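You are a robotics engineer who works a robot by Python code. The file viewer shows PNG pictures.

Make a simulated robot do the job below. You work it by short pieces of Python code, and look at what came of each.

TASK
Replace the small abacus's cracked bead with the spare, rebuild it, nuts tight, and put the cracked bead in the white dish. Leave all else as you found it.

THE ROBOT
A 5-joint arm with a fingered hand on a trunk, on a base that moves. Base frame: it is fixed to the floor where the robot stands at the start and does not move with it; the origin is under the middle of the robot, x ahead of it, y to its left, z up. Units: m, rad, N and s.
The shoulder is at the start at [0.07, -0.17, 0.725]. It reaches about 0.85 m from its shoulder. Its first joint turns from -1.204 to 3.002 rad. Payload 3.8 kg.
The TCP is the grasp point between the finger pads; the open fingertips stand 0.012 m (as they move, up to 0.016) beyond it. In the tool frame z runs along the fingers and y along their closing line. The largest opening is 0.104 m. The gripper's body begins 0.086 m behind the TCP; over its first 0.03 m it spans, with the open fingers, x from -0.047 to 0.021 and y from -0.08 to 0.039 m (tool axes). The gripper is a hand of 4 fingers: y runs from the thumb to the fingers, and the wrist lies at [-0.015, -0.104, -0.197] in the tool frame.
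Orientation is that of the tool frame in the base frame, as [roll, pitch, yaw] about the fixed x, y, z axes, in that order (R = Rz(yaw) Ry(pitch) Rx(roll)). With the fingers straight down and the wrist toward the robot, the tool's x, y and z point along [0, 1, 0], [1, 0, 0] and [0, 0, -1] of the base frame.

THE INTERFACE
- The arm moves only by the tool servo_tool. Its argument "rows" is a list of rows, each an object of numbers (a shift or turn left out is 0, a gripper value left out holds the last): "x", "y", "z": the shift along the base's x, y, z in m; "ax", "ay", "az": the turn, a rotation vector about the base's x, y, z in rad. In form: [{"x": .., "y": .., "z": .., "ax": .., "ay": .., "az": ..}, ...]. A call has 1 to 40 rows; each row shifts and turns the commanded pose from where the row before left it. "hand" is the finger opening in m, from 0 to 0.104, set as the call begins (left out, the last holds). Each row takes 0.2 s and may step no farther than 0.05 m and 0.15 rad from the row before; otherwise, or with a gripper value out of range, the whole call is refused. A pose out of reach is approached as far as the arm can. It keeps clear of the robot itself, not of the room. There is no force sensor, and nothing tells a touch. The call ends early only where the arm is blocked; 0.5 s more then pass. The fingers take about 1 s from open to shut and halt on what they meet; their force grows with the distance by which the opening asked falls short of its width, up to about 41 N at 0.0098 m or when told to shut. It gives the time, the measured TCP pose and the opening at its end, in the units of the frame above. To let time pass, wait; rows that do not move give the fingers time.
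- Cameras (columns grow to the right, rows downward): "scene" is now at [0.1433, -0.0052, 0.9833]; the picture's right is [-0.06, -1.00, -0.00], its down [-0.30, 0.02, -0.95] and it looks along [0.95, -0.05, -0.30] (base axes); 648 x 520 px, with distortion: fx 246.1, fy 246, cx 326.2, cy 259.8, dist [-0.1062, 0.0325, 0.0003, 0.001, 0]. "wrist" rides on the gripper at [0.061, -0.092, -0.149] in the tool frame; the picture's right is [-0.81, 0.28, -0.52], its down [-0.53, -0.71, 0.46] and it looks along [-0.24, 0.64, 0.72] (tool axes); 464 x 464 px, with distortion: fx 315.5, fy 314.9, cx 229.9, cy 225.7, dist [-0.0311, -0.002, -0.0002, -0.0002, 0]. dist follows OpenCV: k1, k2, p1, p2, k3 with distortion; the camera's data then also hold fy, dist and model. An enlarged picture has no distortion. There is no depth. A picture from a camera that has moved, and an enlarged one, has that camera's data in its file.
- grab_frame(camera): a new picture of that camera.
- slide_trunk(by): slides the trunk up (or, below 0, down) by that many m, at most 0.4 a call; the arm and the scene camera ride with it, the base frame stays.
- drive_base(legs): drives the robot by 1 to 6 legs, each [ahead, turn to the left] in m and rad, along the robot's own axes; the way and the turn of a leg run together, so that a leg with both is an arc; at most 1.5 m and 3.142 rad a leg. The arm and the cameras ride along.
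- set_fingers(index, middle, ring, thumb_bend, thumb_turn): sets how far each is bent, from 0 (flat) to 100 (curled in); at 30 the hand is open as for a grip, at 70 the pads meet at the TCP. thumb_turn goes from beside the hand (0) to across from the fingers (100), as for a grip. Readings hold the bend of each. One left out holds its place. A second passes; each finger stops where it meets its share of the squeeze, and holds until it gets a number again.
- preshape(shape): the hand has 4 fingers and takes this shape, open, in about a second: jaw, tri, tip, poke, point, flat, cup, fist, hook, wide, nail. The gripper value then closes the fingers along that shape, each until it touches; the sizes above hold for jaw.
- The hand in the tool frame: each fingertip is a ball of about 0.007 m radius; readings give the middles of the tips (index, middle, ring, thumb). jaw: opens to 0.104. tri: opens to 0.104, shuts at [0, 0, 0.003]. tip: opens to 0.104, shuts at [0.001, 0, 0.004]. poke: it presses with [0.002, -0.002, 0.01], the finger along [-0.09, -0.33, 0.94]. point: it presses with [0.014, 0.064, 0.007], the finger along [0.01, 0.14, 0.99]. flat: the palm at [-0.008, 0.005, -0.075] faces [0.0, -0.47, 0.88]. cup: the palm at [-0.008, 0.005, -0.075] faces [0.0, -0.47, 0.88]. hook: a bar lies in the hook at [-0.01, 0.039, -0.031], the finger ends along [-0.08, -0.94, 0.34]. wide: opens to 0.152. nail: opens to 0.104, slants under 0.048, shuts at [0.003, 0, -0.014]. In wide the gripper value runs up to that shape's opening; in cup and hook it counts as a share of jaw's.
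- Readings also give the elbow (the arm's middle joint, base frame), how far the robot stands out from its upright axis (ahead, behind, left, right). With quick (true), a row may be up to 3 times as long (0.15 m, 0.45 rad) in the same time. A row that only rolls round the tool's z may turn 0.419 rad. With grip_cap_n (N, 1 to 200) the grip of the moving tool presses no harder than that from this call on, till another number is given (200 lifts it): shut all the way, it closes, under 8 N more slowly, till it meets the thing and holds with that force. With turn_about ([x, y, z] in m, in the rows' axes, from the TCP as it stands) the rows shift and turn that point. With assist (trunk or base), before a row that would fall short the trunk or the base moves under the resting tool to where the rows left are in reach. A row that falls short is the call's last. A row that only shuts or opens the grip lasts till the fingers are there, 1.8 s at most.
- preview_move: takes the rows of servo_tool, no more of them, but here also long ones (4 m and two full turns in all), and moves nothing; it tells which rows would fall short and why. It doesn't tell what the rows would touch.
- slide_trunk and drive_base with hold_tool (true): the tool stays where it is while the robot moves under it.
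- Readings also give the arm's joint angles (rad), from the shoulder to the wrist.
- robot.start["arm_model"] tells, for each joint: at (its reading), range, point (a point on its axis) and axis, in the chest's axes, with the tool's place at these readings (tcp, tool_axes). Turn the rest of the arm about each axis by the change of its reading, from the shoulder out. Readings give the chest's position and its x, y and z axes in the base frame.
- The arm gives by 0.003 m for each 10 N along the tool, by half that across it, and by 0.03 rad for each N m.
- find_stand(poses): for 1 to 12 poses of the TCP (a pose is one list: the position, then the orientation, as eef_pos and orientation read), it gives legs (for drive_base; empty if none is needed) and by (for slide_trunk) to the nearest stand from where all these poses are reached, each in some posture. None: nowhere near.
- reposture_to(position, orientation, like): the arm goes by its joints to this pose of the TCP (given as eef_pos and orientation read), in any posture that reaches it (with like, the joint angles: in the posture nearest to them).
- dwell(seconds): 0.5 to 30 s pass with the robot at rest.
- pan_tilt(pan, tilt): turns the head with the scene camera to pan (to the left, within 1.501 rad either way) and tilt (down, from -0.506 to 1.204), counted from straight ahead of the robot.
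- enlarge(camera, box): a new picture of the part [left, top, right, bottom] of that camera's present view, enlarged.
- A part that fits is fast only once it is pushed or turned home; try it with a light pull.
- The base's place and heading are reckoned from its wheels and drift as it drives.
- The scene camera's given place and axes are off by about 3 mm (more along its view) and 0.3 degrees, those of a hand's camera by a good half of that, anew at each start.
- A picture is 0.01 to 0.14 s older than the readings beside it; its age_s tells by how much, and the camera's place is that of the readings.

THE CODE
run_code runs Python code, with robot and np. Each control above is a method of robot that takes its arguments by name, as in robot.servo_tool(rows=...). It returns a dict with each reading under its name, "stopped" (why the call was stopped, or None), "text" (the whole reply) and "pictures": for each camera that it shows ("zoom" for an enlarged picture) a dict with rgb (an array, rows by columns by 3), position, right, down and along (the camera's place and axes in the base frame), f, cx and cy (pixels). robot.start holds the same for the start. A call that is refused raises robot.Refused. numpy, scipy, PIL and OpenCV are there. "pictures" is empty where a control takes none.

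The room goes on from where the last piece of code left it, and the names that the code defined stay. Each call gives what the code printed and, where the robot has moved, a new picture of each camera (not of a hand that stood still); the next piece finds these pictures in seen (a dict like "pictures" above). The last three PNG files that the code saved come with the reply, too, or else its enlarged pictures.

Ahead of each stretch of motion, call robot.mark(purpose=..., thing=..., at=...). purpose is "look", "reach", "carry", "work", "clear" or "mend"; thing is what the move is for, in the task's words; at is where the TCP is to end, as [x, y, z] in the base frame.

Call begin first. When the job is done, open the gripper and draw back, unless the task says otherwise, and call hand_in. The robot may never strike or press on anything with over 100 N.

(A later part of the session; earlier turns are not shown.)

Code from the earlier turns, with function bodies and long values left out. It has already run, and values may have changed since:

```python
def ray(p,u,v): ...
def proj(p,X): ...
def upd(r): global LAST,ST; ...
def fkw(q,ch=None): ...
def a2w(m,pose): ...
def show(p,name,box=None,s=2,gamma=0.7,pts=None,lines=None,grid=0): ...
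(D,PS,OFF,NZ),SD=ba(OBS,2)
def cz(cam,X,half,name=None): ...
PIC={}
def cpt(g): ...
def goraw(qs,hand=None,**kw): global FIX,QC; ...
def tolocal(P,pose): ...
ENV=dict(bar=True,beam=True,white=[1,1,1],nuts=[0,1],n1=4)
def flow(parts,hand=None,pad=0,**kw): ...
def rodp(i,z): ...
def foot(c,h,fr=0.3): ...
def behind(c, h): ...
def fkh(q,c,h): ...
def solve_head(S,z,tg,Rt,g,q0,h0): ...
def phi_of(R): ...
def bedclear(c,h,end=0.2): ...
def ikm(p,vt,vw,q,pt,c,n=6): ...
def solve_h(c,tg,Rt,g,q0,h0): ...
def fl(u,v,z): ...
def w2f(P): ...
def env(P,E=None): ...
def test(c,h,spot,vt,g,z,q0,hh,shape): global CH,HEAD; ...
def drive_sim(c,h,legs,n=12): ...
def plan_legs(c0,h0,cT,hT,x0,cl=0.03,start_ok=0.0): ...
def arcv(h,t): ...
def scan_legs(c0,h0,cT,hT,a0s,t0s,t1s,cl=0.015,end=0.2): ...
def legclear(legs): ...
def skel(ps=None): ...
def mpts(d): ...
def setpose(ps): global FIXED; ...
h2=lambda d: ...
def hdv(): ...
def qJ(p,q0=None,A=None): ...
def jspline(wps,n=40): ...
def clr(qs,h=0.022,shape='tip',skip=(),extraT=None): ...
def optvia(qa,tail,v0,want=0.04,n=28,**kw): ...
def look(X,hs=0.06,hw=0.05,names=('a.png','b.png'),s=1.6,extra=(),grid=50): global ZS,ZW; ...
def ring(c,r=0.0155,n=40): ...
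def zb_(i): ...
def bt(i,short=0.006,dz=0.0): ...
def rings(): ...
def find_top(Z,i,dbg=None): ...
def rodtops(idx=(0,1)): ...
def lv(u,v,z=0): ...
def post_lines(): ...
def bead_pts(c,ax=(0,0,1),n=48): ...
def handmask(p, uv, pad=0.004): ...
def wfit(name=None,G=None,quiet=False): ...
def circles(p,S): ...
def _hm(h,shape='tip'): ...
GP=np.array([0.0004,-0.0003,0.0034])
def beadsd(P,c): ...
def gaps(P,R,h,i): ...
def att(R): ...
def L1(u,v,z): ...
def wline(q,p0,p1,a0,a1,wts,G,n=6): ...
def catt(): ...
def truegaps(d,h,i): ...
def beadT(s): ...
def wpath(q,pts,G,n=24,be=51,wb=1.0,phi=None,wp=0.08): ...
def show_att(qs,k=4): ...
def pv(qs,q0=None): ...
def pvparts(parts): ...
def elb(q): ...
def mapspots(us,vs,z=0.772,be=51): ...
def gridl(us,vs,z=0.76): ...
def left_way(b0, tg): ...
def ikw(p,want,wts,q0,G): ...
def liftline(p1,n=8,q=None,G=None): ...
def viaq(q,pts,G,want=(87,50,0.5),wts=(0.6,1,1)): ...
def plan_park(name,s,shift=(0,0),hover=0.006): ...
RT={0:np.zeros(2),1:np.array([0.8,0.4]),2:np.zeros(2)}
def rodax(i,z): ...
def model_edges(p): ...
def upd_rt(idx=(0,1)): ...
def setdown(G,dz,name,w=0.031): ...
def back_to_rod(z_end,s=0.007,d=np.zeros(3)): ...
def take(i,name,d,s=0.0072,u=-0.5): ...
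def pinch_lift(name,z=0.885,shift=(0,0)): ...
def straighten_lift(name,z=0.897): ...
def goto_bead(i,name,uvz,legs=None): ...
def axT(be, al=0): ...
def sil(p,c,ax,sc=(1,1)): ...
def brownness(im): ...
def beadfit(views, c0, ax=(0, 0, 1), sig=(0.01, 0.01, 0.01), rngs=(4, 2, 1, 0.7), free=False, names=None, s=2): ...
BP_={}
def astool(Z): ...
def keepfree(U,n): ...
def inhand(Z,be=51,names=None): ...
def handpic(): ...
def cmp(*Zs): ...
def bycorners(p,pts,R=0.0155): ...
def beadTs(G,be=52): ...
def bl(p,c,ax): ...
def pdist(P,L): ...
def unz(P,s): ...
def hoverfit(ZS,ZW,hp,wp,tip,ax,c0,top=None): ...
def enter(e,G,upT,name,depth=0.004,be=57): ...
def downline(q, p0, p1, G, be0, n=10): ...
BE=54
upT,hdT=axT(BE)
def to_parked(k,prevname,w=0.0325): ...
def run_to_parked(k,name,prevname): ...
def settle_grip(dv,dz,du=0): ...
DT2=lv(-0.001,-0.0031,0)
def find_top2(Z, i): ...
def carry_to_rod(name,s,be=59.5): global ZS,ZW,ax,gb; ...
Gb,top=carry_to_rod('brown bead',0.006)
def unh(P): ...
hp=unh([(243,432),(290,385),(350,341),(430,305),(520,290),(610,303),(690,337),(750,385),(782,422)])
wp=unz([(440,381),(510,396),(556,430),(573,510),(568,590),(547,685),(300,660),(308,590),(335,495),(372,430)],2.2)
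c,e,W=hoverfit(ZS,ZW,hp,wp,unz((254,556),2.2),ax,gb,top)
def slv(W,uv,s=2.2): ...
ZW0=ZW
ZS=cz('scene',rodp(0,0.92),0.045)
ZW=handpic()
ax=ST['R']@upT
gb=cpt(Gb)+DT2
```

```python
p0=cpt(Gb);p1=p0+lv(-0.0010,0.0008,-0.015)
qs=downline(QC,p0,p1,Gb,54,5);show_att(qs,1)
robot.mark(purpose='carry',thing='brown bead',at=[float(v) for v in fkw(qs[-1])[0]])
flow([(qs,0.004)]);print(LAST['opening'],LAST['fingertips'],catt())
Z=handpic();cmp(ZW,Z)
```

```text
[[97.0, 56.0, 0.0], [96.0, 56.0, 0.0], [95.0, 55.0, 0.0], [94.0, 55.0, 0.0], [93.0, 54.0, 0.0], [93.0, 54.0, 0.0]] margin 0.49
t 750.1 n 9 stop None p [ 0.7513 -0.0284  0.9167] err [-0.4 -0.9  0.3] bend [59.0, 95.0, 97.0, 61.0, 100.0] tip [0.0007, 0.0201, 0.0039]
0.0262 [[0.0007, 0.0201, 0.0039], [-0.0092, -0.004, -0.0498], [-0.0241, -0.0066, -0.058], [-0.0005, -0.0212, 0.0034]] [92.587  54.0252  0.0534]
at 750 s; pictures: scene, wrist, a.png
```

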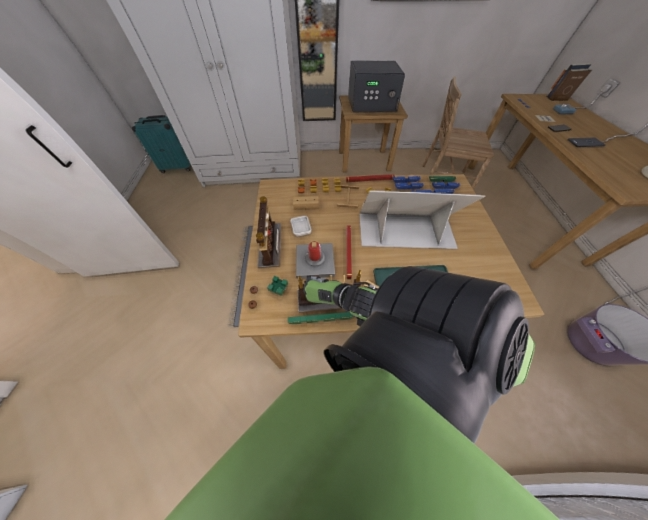

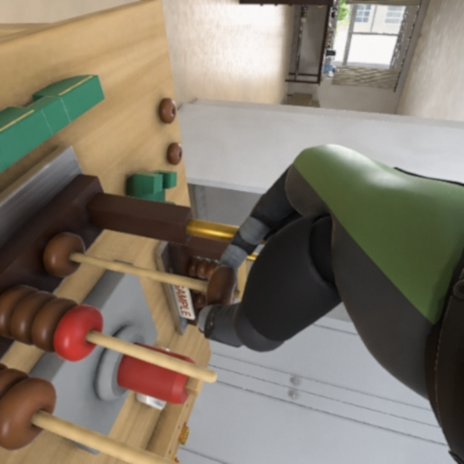

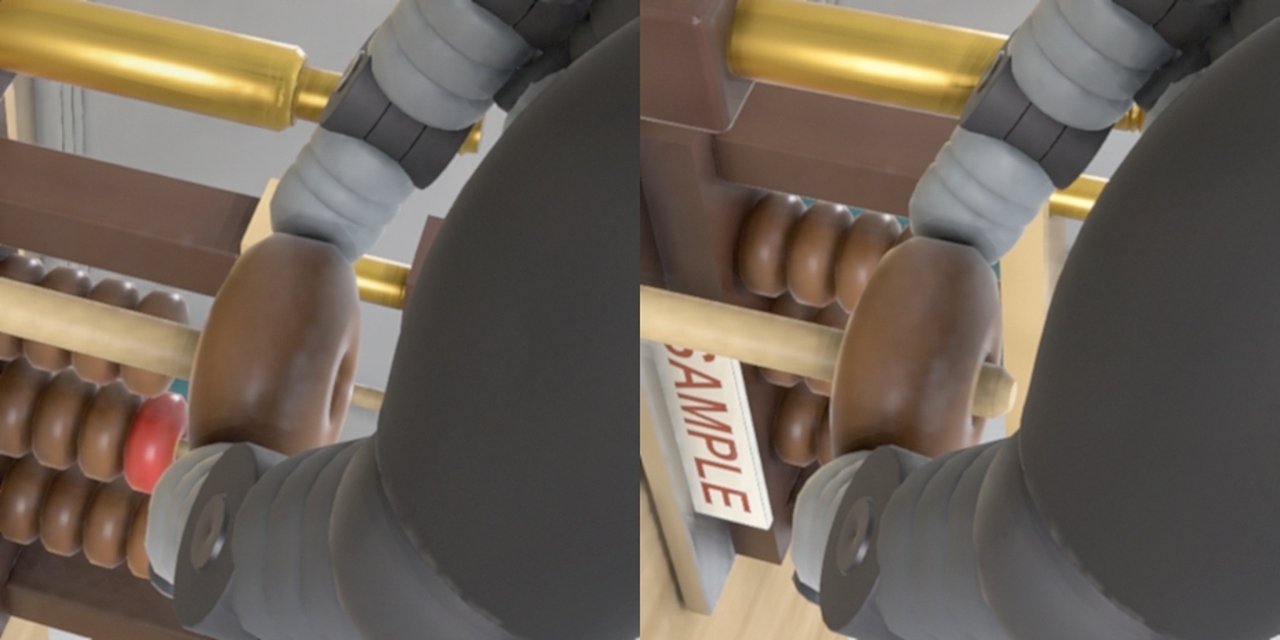

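```python
p0=cpt(Gb);print(tolocal(p0[None],PS[1]));p1=a2w((-0.0436,0.0012,0.872),PS[1])
qs=downline(QC,p0,p1,Gb,54,8);show_att(qs,2);print((clr(qs,0.0215,skip=('rod0',))*1000).round(1)); print(list(env(np.zeros((1,3))).keys()))
robot.mark(purpose='carry',thing='brown bead',at=[float(v) for v in fkw(qs[-1])[0]])
flow([(qs,0.007)]);print(LAST['opening'],LAST['fingertips'],catt())
upd_rt();Z=handpic();cmp(cz('scene',rodp(0,0.91)*.5+rodp(1,0.91)*.5,0.06) if False else ZW,Z)
show(cz('scene',rodp(1,0.89),0.11),'b.png',None,1.6)
```

```text
[[-0.0402 -0.0015  0.9131]]
[[92.0, 54.0, 0.0], [91.0, 54.0, 0.0], [90.0, 54.0, 0.0], [90.0, 54.0, 0.0], [89.0, 54.0, 0.0]] margin 0.52
[8.1 8.3 8.6 8.8 9.1 7.7 7.1 7. ]
['table', 'plate', 'base', 'postL', 'postR', 'rod1', 'stack1', 'rod2', 'stack2', 'rod3', 'stack3', 'boat', 'castle', 'towerp', 'tower', 'redbar', 'easel', 'sample', 'p_nutL', 'p_nutR', 'p_w1', 'p_w2', 'p_w3', 'p_b3', 'p_b2', 'p_cracked', 'bars', 'rim']
t 751.9 n 7 stop None p [ 0.7539 -0.0251  0.8746] err [-1.1 -1.1 -0.7] bend [59.0, 95.0, 97.0, 61.0, 100.0] tip [0.0007, 0.0201, 0.0039]
0.026 [[0.0007, 0.0201, 0.0039], [-0.0092, -0.004, -0.0498], [-0.0241, -0.0066, -0.058], [-0.0005, -0.0212, 0.0034]] [89.2178 53.8978  0.0047]
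rod tops {0: [3.8, -3.3], 1: [3.7, 3.4]} [np.float64(14.6), np.float64(6.0)]
at 752 s; pictures: scene, wrist, a.png, b.png
```

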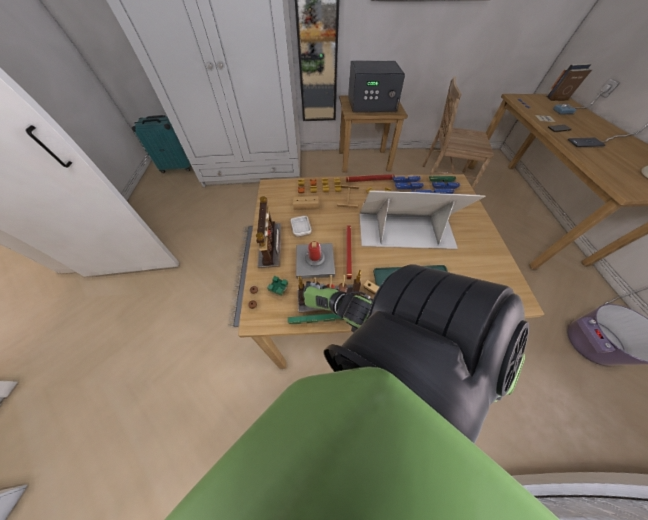

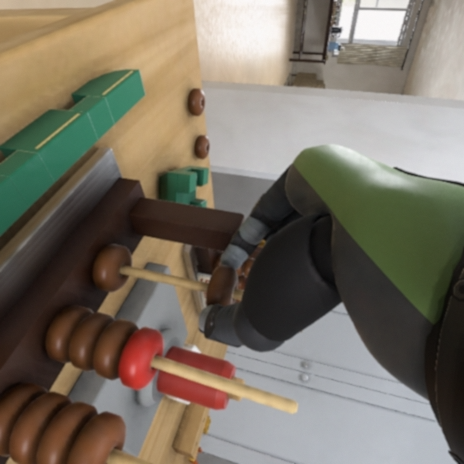

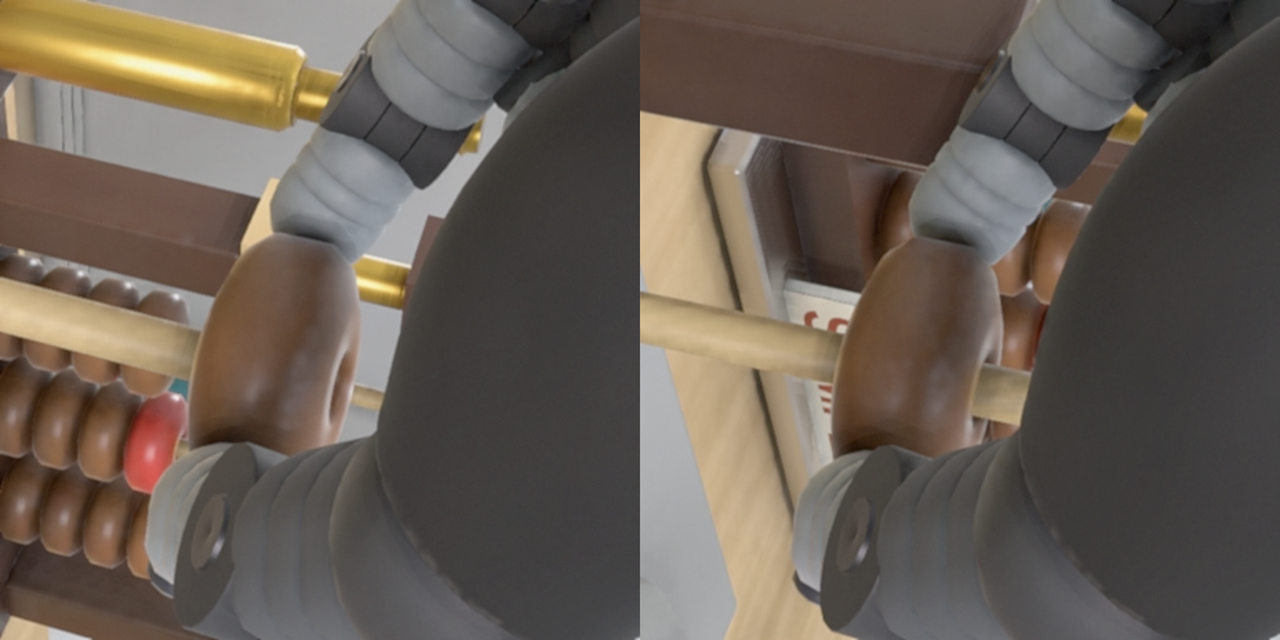

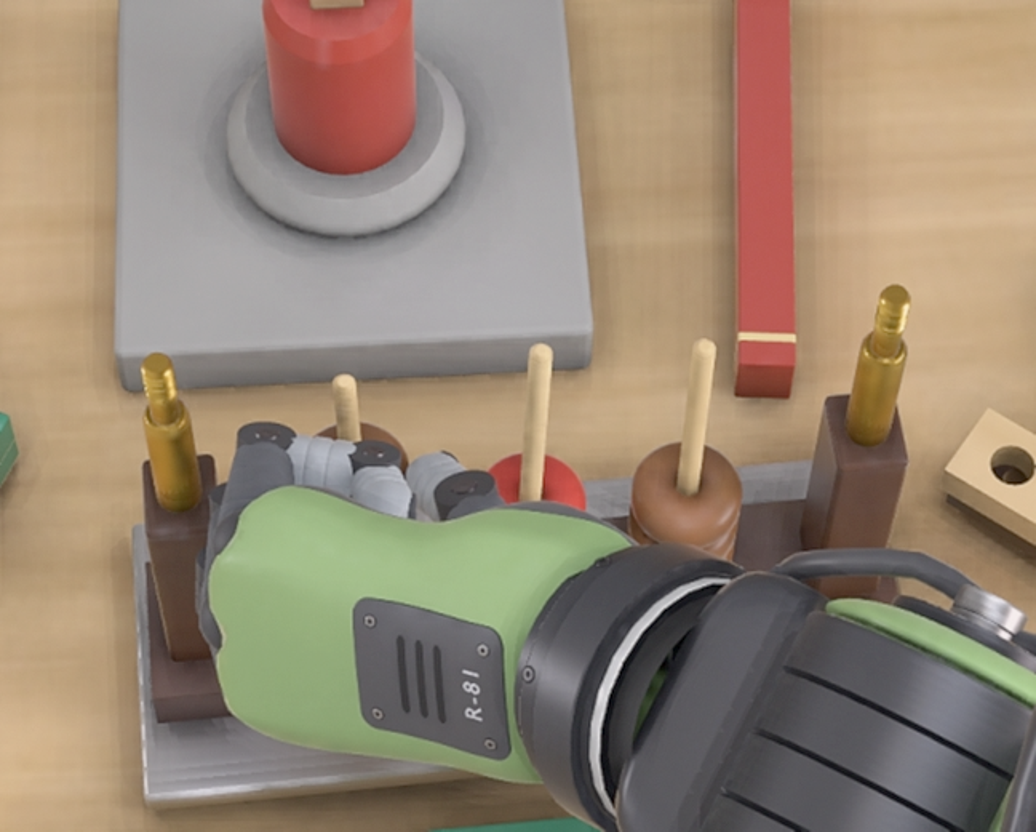

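```python
Zr=cz('scene',rodp(0,0.91)*.5+rodp(1,0.91)*.5,0.06)
print([find_top2(Zr,i) for i in (0,1)])
L=[proj(Zr,np.array([rodp(i,0.86),rodp(i,0.923)])) for i in (0,1)]
show(Zr,'a.png',None,1.8,lines=L,grid=50)
print(tolocal(cpt(Gb)[None],PS[1]), tolocal((ST['p']+ST['R']@Gb)[None],PS[1]))
```

```text
[(array([-1.4442, -0.1238]), np.float64(5.872146232400461)), (array([3.8606, 3.0883]), np.float64(5.944389627524199))]
[[-0.0436  0.0012  0.872 ]] [[-0.0424  0.0003  0.8713]]
at 752 s; pictures: a.png
```

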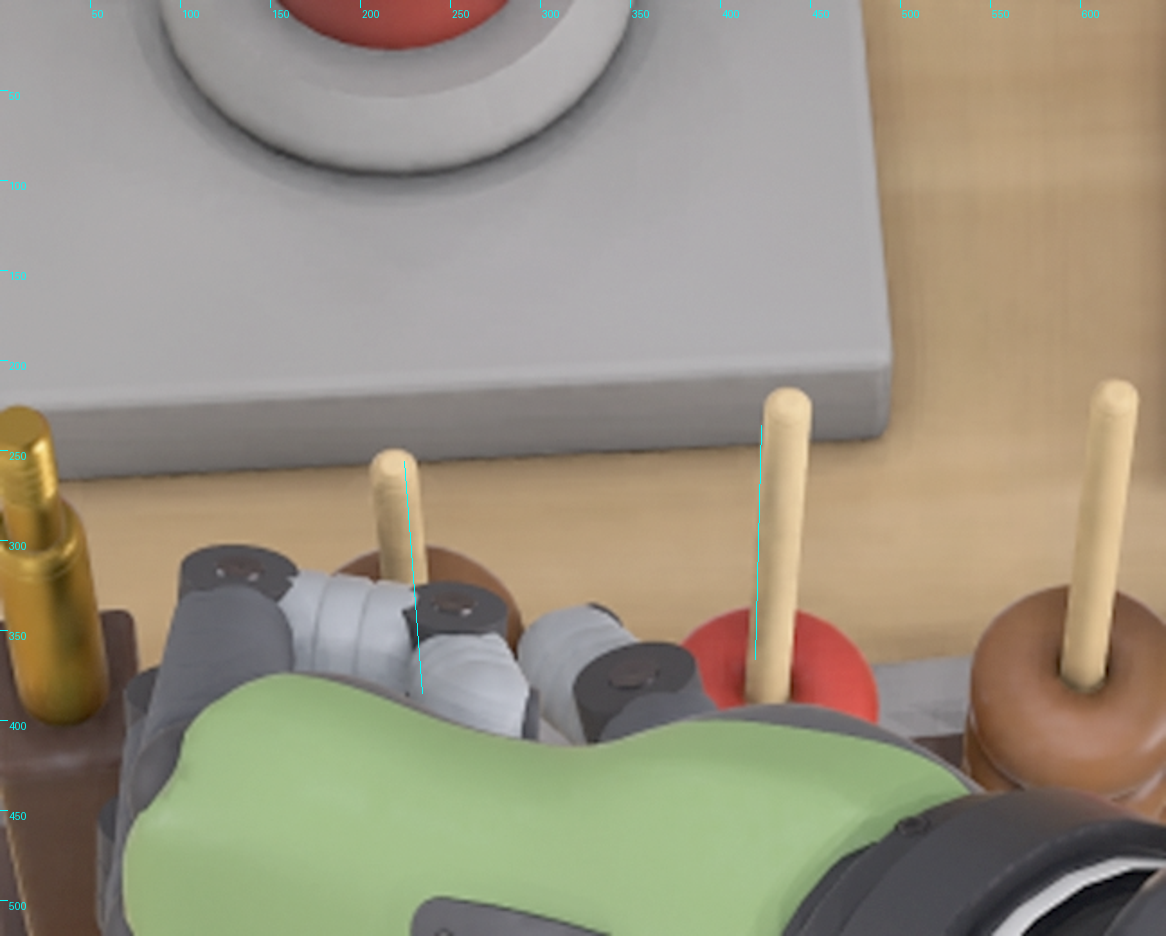

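```python
p0=cpt(Gb);p1=a2w((-0.0427,0.0014,0.8142),PS[1])
qs=downline(QC,p0,p1,Gb,54,8);show_att(qs,2);print((clr(qs,0.0215,skip=('rod1','stack1'))*1000).round(1))
robot.mark(purpose='carry',thing='brown bead',at=[float(v) for v in fkw(qs[-1])[0]])
flow([(qs,0.008)]);print(LAST['opening'],LAST['fingertips'],catt())
Zr=cz('scene',rodp(0,0.91)*.5+rodp(1,0.91)*.5,0.06)
print([find_top2(Zr,i) for i in (0,1)])
Z=handpic();cmp(ZW,Z)
show(cz('scene',rodp(1,0.86),0.11),'b.png',None,1.6)
```

```text
[[89.0, 54.0, 0.0], [88.0, 54.0, -0.0], [88.0, 54.0, -0.0], [87.0, 54.0, -0.0], [87.0, 54.0, -0.0]] margin 0.61
[ 5.9  5.8  2.  -0.8 -1.4 -1.3 -1.3 -1.4]
t 753.9 n 8 stop None p [ 0.7553 -0.0245  0.8164] err [ 0.2  0.1 -1.1] bend [58.0, 95.0, 97.0, 60.0, 100.0] tip [0.0007, 0.0201, 0.0039]
0.0275 [[0.0007, 0.0201, 0.0039], [-0.0092, -0.004, -0.0498], [-0.0241, -0.0066, -0.058], [0.0001, -0.0209, 0.0032]] [87.1149 53.9428 -0.0097]
[(array([-2.4411,  0.6552]), np.float64(6.159996537910288)), (array([3.8032, 3.0949]), np.float64(5.944389627524199))]
at 754 s; pictures: scene, wrist, a.png, b.png
```

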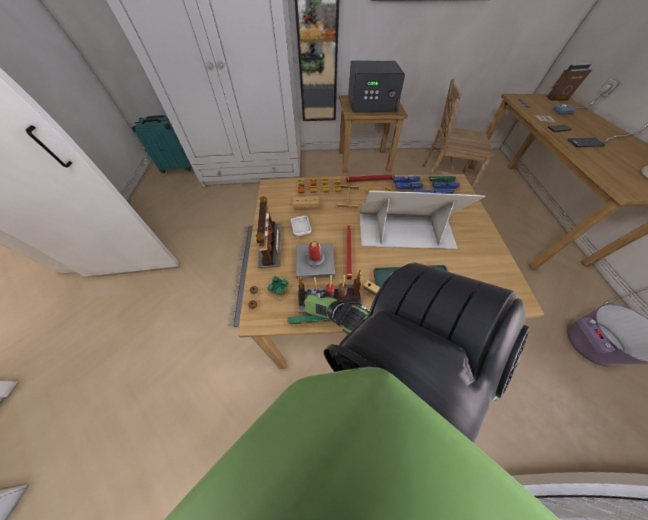

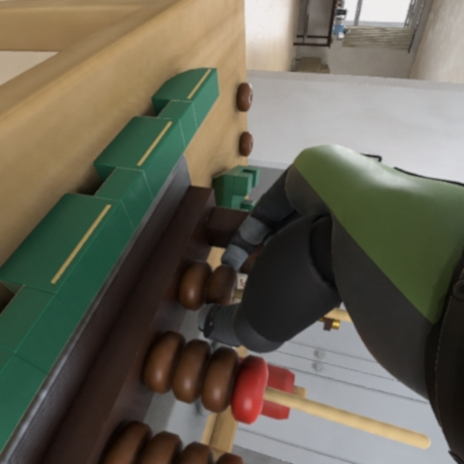

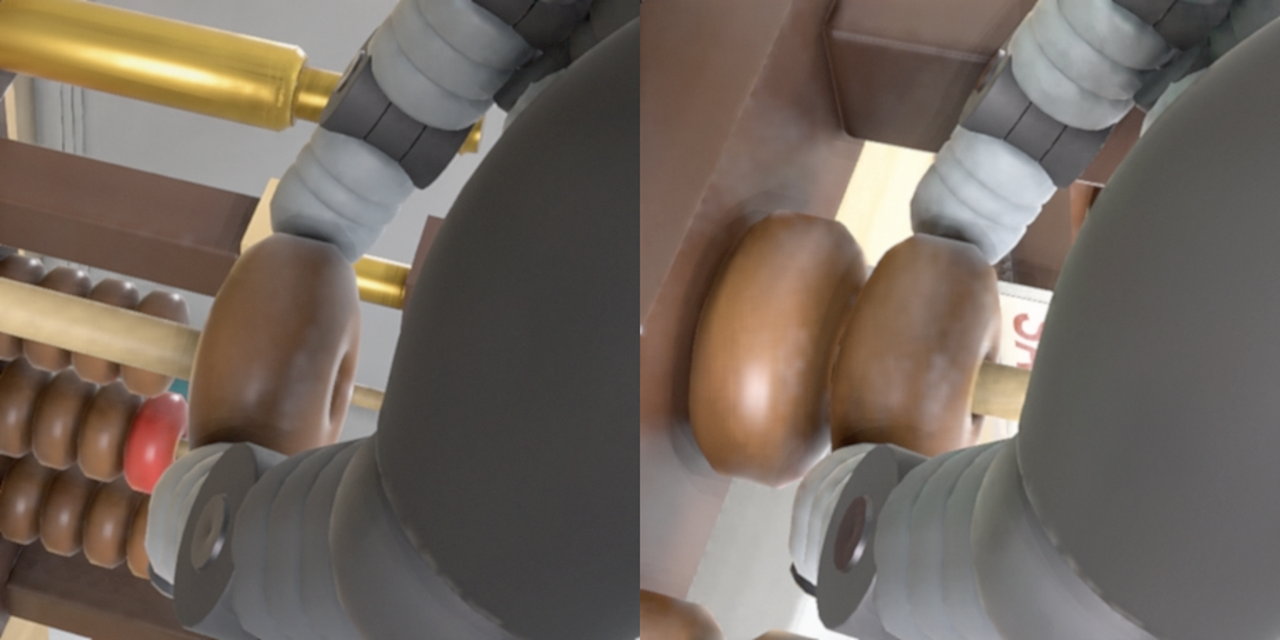

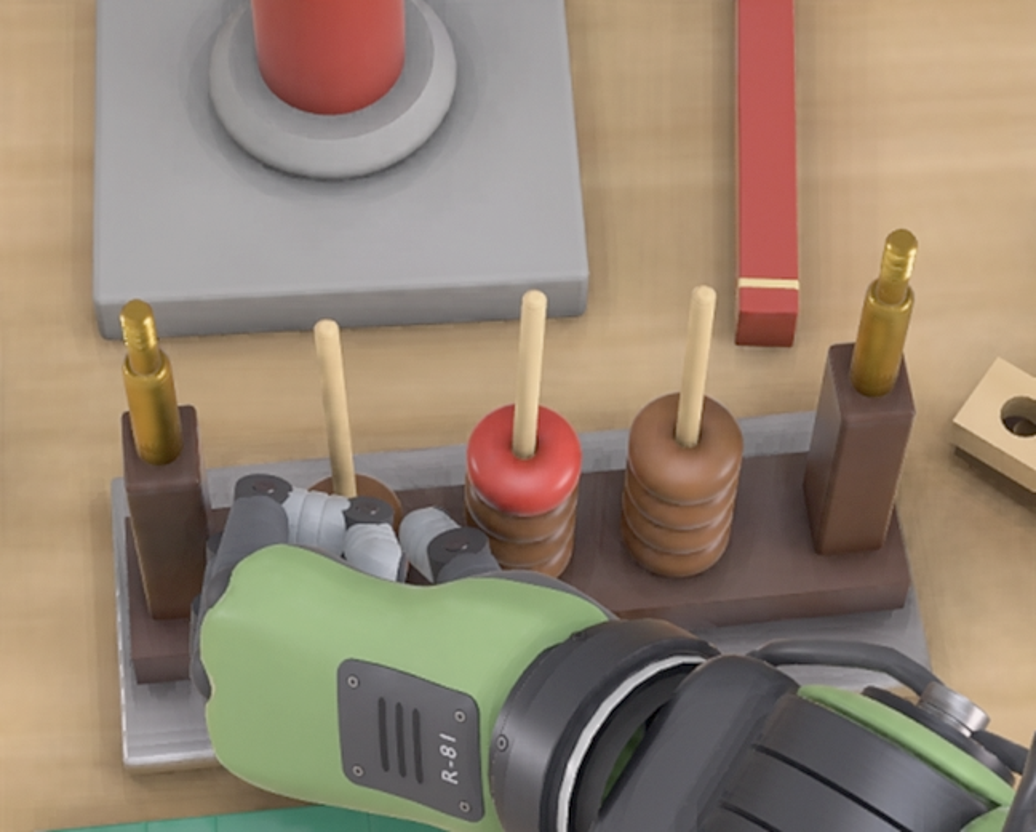

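```python
ENV['n1']=2
rows,n=run_to_parked('b2','brown bead','brown bead')
print(len(rows),n,LAST['fingertips'])
goraw(rows[:n]);
Zr=cz('scene',rodp(0,0.91)*.5+rodp(1,0.91)*.5,0.06)
goraw(rows[n:],hand=0.037)
Z=handpic();cmp(Z,PIC['b3_down'])
Zr=cz('scene',rodp(0,0.91)*.5+rodp(1,0.91)*.5,0.06)
print([find_top2(Zr,i) for i in (0,1)],rodtops((0,1))[0])
show(cz('scene',BP_['b2'],0.06),'b.png',None,1.4);show(cz('scene',rodp(1,0.86),0.11),'c.png',None,1.4)
```

```text
t 754.9 grip 0.0325 stop None p [ 0.7549 -0.0248  0.8167] op 0.0302 bend [57.0, 95.0, 97.0, 59.0, 100.0] tips [0.0003, 0.0226, 0.0042] [0.0009, -0.0232, 0.002]
[10.  7.  8. 11. 12. 13. 15. 20. 27. 26. 23. 20. 16. 12. 13. 17. 26. 40. 55. 71. 86. 84. 74. 65. 57. 50. 45. 41. 38. 38. 37. 36. 36. 35. 35. 34.] 0.020294175361849257
26 7 [[0.0003, 0.0226, 0.0042], [-0.0092, -0.004, -0.0498], [-0.0241, -0.0066, -0.058], [0.0009, -0.0232, 0.002]]
t 757.0 n 7 stop None p [ 0.7483 -0.0234  0.9004] err [-1.5  0.6 -1.2] bend [57.0, 93.0, 95.0, 57.0, 100.0] tip [0.0006, 0.0242, 0.0038]
t 761.2 n 19 stop None p [0.7939 0.2076 0.7704] err [ 0.5 -1.1 -1.4] bend [55.0, 93.0, 95.0, 56.0, 100.0] tip [0.0005, 0.0261, 0.0042]
[(array([0.3176, 0.2198]), np.float64(6.044919107301212)), (array([3.8596, 3.0382]), np.float64(5.8867824494127685))] [(array([0.3972, 0.1442]), np.float64(6.102489765465985)), (array([3.8392, 3.1079]), np.float64(5.944496002838384))]
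at 761 s; pictures: scene, wrist, a.png, b.png, c.png
```

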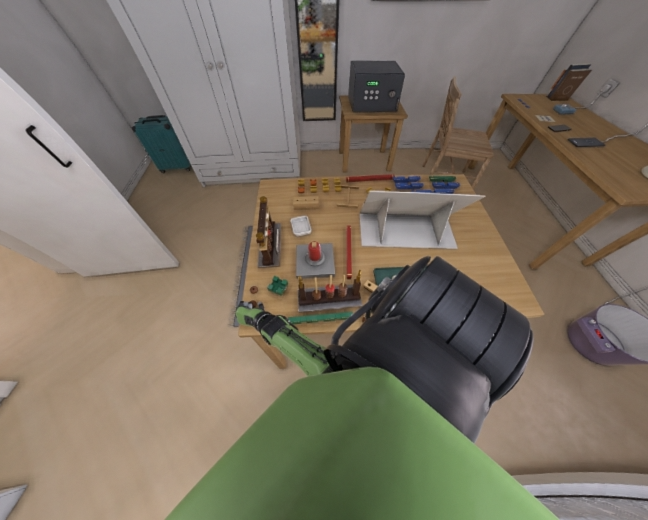

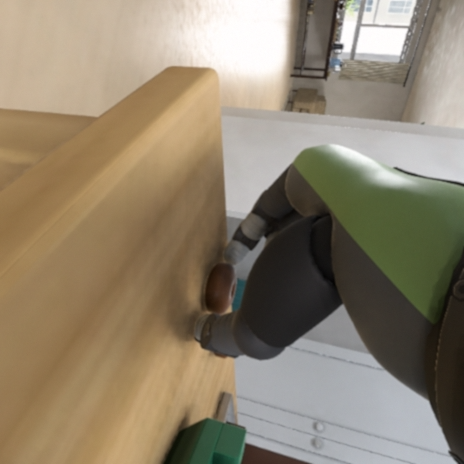

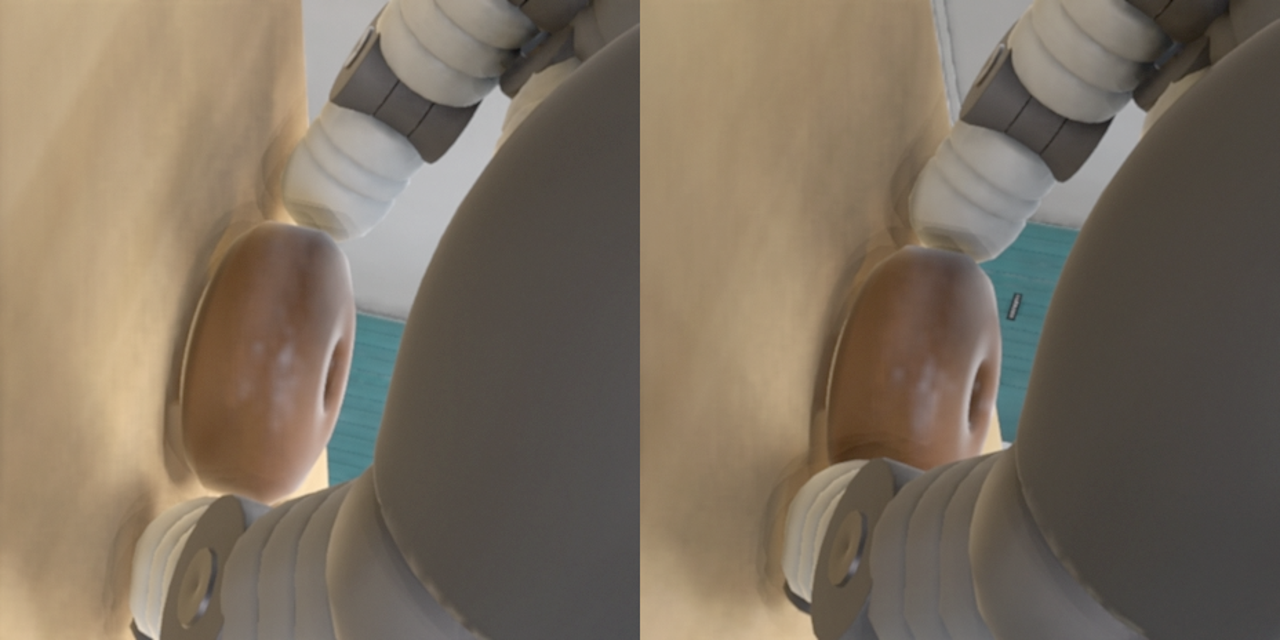

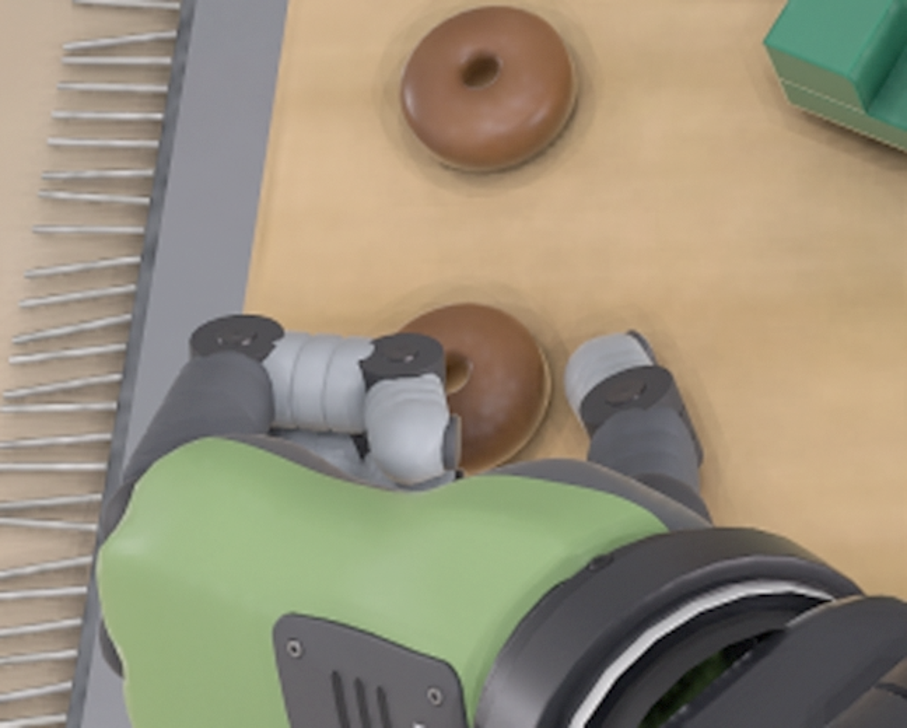

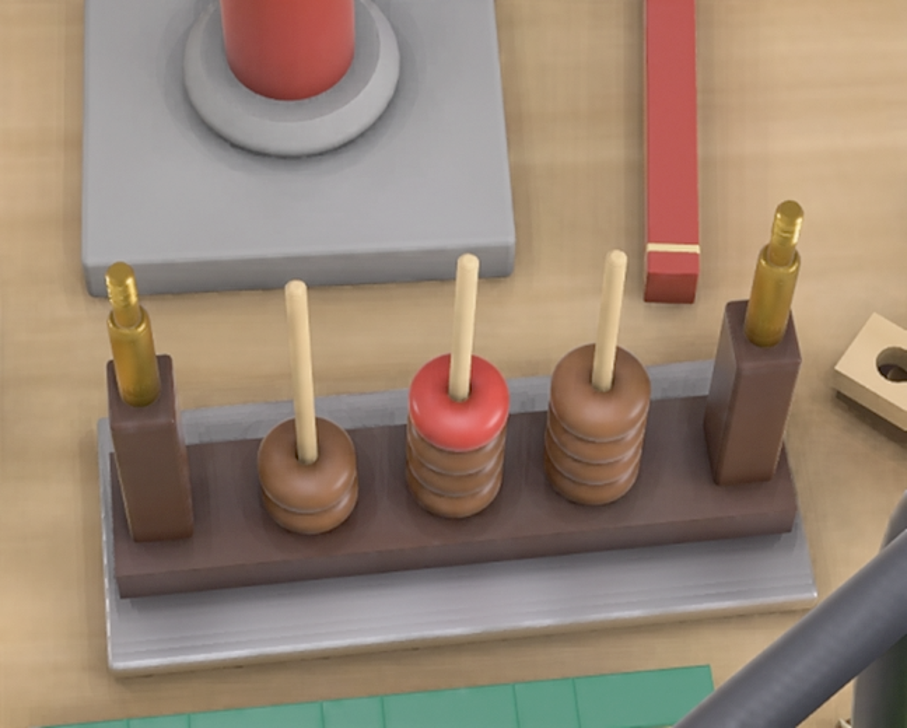

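```python
print(inhand(Z,BE),inhand(PIC['b3_down'],BE) if 'R' in PIC['b3_down'] else None)
print(cpt(GP),BP_['b2'],cpt(GP)-BP_['b2'],catt())
```

```text
(array([-2.3,  4.8, -2.5]), [49], array([-0.0005,  0.002 ,  0.0088])) None
[0.7958 0.2081 0.7695] [0.7986 0.2096 0.7675] [-0.0027 -0.0015  0.002 ] [91.1324 54.      0.    ]
at 761 s; pictures: none, as the robot has not moved
```

```python
robot.mark(purpose='reach',thing='brown bead',at=[float(v) for v in fkw(QC)[0]+lv(-0.001,-0.001,-0.0015)])
Z=settle_grip(-0.001,-0.0015,-0.001)
```

```text
t 761.7 n 1 stop None p [0.7926 0.2075 0.7696] err [ 0.1 -2.3 -0.7] bend [55.0, 93.0, 95.0, 56.0, 100.0] tip [0.0001, 0.0254, 0.0038]
t 762.4 grip 0 stop None p [0.7919 0.2095 0.7691] op 0.0235 bend [58.0, 93.0, 95.0, 60.0, 100.0] tips [-0.0002, 0.0201, 0.0055] [-0.0011, -0.0215, 0.0029]
(array([-0.2,  6.5, -1. ]), [44], array([-0.0027, -0.0001,  0.0093]))
at 762 s; pictures: scene, wrist, a.png
```

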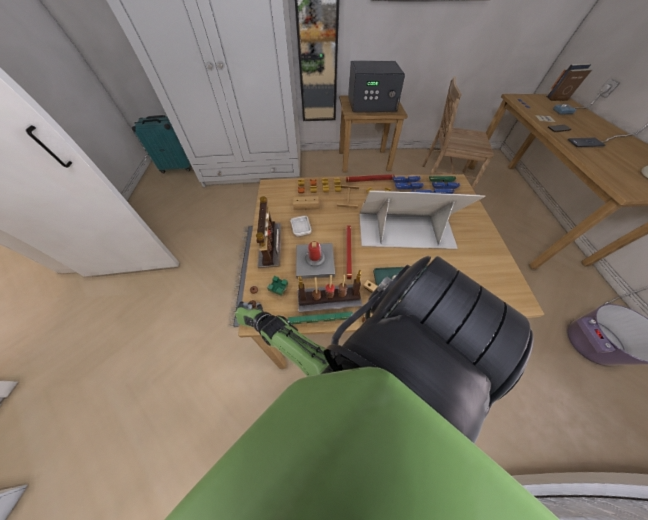

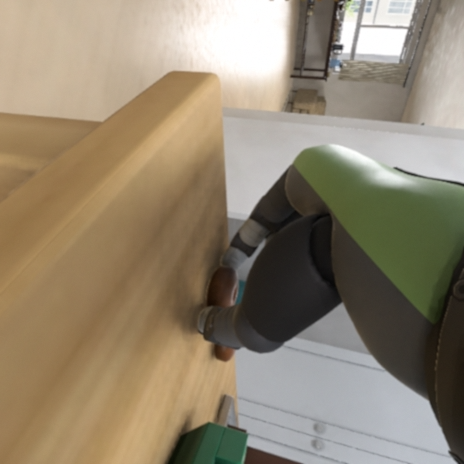

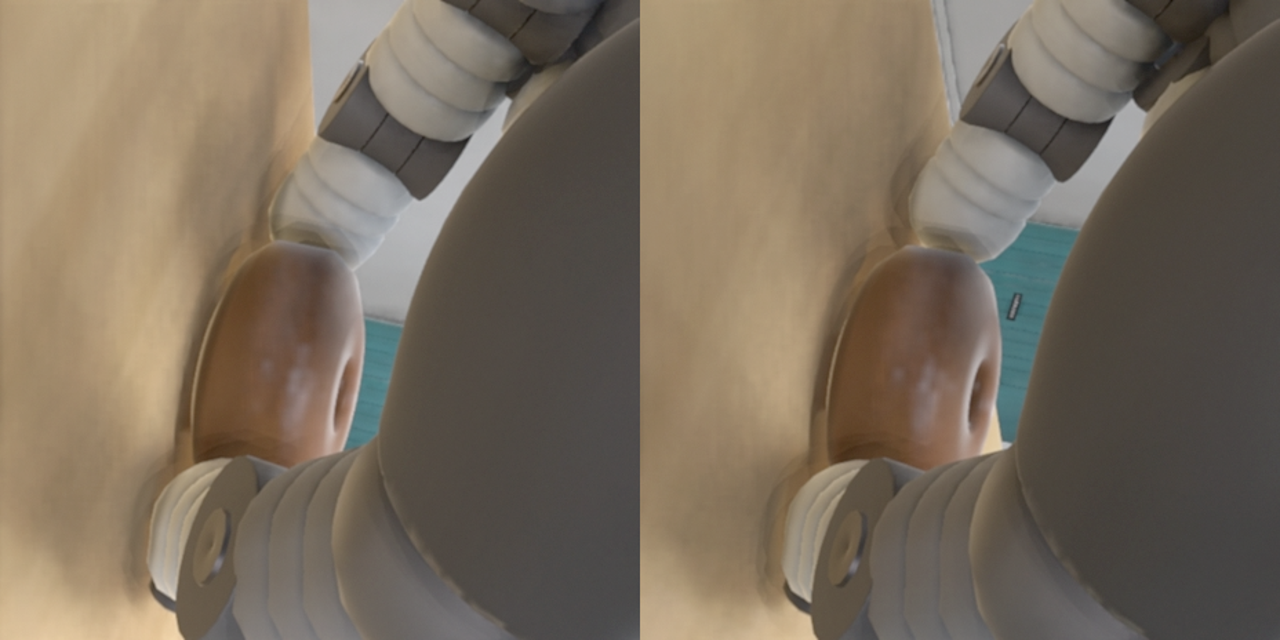

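```python
Gb,top=carry_to_rod('brown bead',0.006)
```

```text
[(array([0.341 , 0.1341]), np.float64(6.161938419973821)), (array([3.7767, 3.1678]), np.float64(5.946280569731846))] [(array([0.273 , 0.3416]), np.float64(6.104350210441355)), (array([3.7889, 3.0316]), np.float64(6.0040114490496315)), (array([ 0.2706, -0.4251]), np.float64(5.168586354189141))]
[37. 42. 46. 51. 57. 64. 71. 78. 85. 88. 75. 61. 47. 34. 24. 17. 13. 13. 15. 18. 21. 21. 18. 15. 12.  8.  7.  8. 10. 12. 13. 13. 13. 14. 12.  7.] 0.01131669933080763
[[91.0, 54.0, -0.0], [91.0, 56.0, -0.0], [88.0, 56.0, 0.0], [87.0, 56.0, -1.0], [89.0, 55.0, 1.0], [96.0, 56.0, -0.0], [100.0, 59.0, 0.0]] margin 0.28
t 767.2 n 22 stop None p [ 0.7559 -0.0258  0.9393] err [-0.1 -0.8 -1.4] bend [60.0, 95.0, 97.0, 59.0, 100.0] tip [0.0001, 0.0204, 0.0032]
0.0277 [[0.0001, 0.0204, 0.0032], [-0.0087, -0.0046, -0.0497], [-0.0252, -0.0072, -0.0577], [-0.0011, -0.0215, 0.0029]] [100.3087  59.4942   0.0025]
at 767 s; pictures: scene, wrist, a.png, b.png
```

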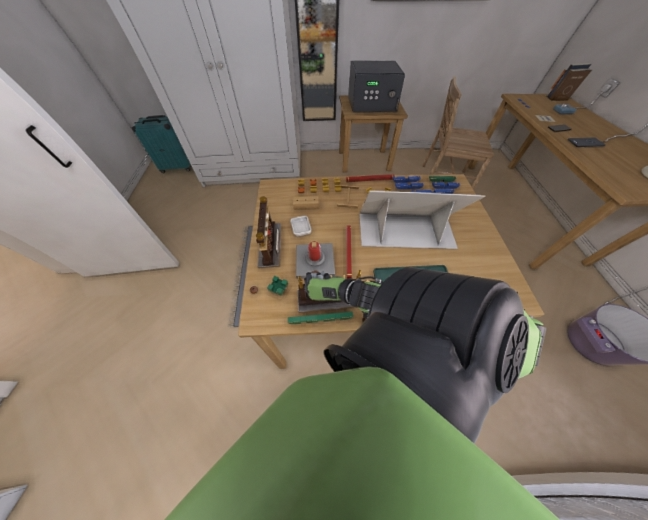

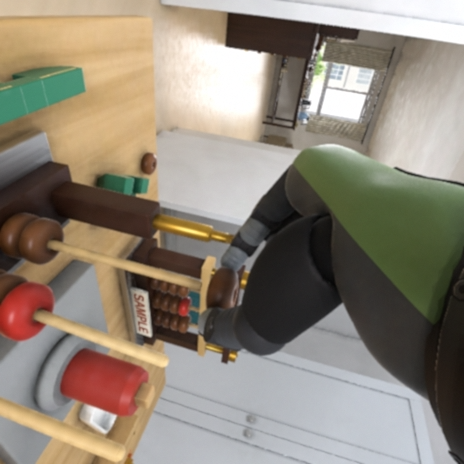

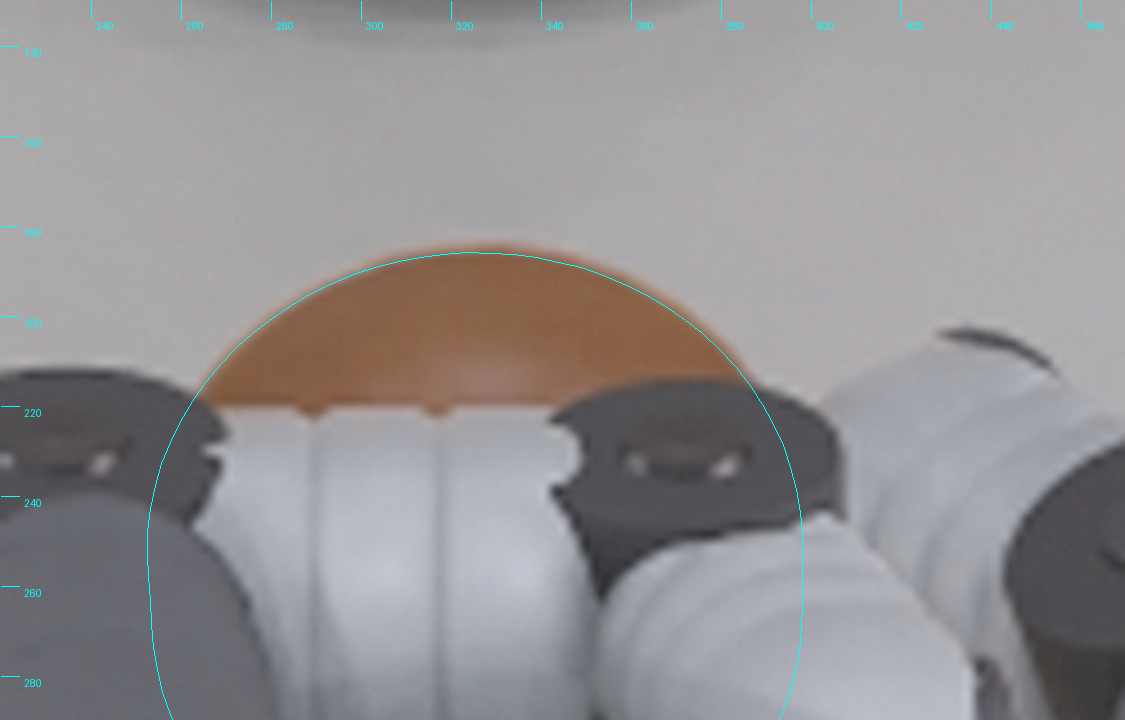

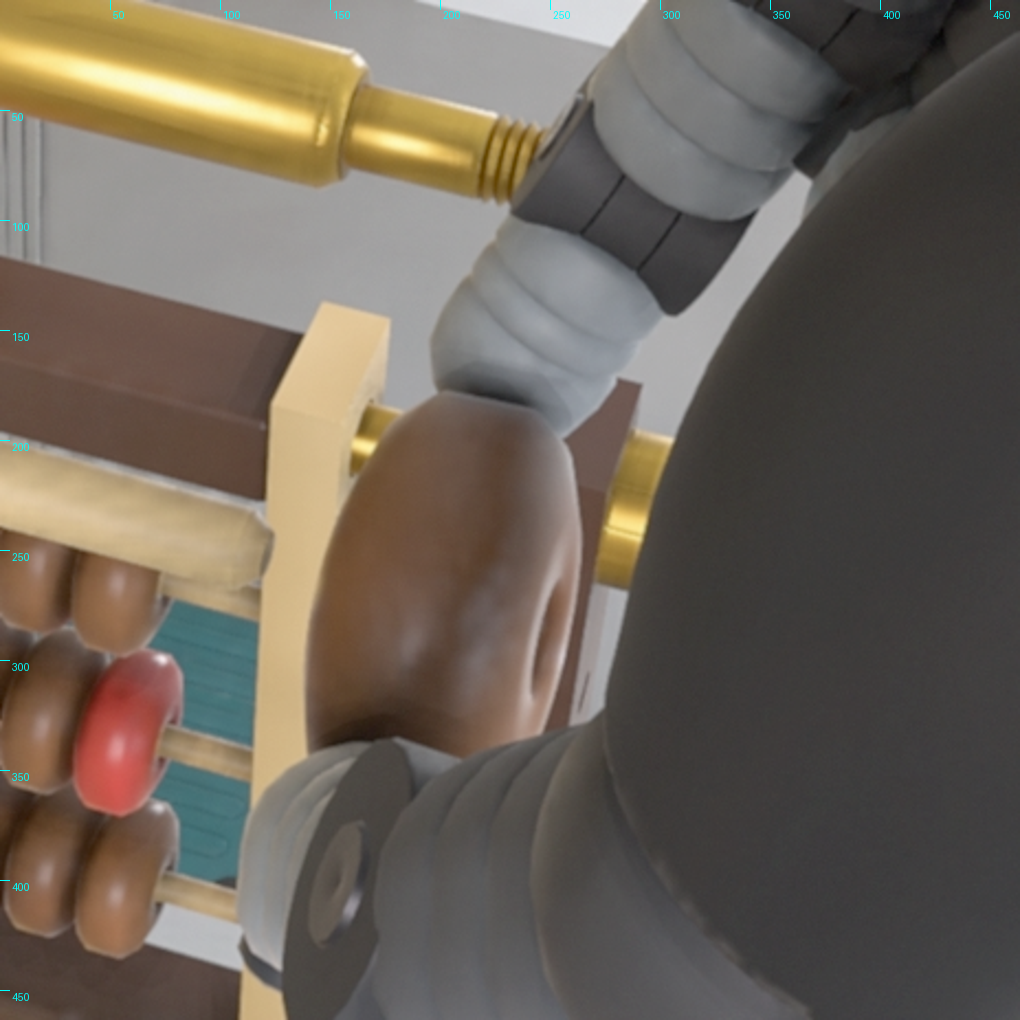

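```python
hp=unh([(203,379),(250,328),(300,293),(370,262),(440,246),(500,243),(570,255),(640,281),(700,320),(752,374)])
wp=unz([(308,735),(305,680),(313,610),(333,530),(362,470),(400,420),(430,398),(572,460),(581,520),(580,590),(570,655),(550,720)],2.2)
c,e,W=hoverfit(ZS,ZW,hp,wp,unz([(267,552)],2.2)[0],ax,gb,top)
show(W,'b.png',None,2.2,lines=[bl(W,c,ax),proj(W,np.array([top-[0,0,0.02],top]))],grid=50)
```

```text
centre [ 0.26  0.55 13.87] bottom hole [0.15 1.25 6.4 ] res [-0.09 -0.04  0.02  0.06  0.04 -0.    0.06  0.06  0.06  0.03 -0.06 -0.13 -0.18 -0.16  0.12  0.1   0.23  0.1   0.05 -0.09 -0.19 -0.16] cam shift [-0.8  1.2 -0.6]
at 767 s; pictures: b.png
```

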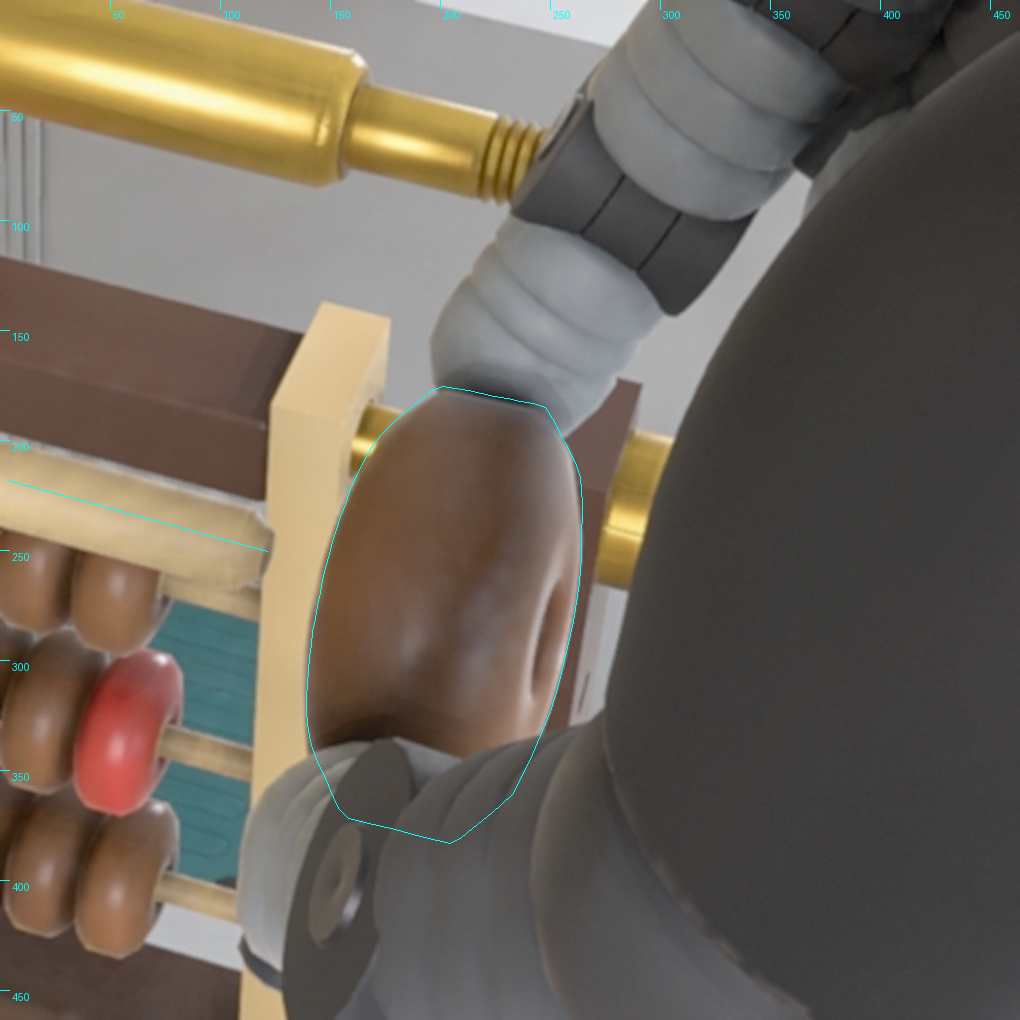

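```python
enter(e,Gb,upT,'brown bead',depth=0.005,be=57.5)
Z=handpic();cmp(ZW,Z)
```

```text
t 769.1 n 7 stop None p [ 0.755  -0.0252  0.9283] err [-0.2 -1.1 -1.3] bend [59.0, 95.0, 97.0, 60.0, 100.0] tip [0.0001, 0.0204, 0.0032]
0.0261 [[0.0001, 0.0204, 0.0032], [-0.0087, -0.0046, -0.0497], [-0.0252, -0.0072, -0.0577], [-0.0005, -0.0227, 0.0029]] [96.4807 57.5021 -0.0008]
at 769 s; pictures: scene, wrist, a.png
```

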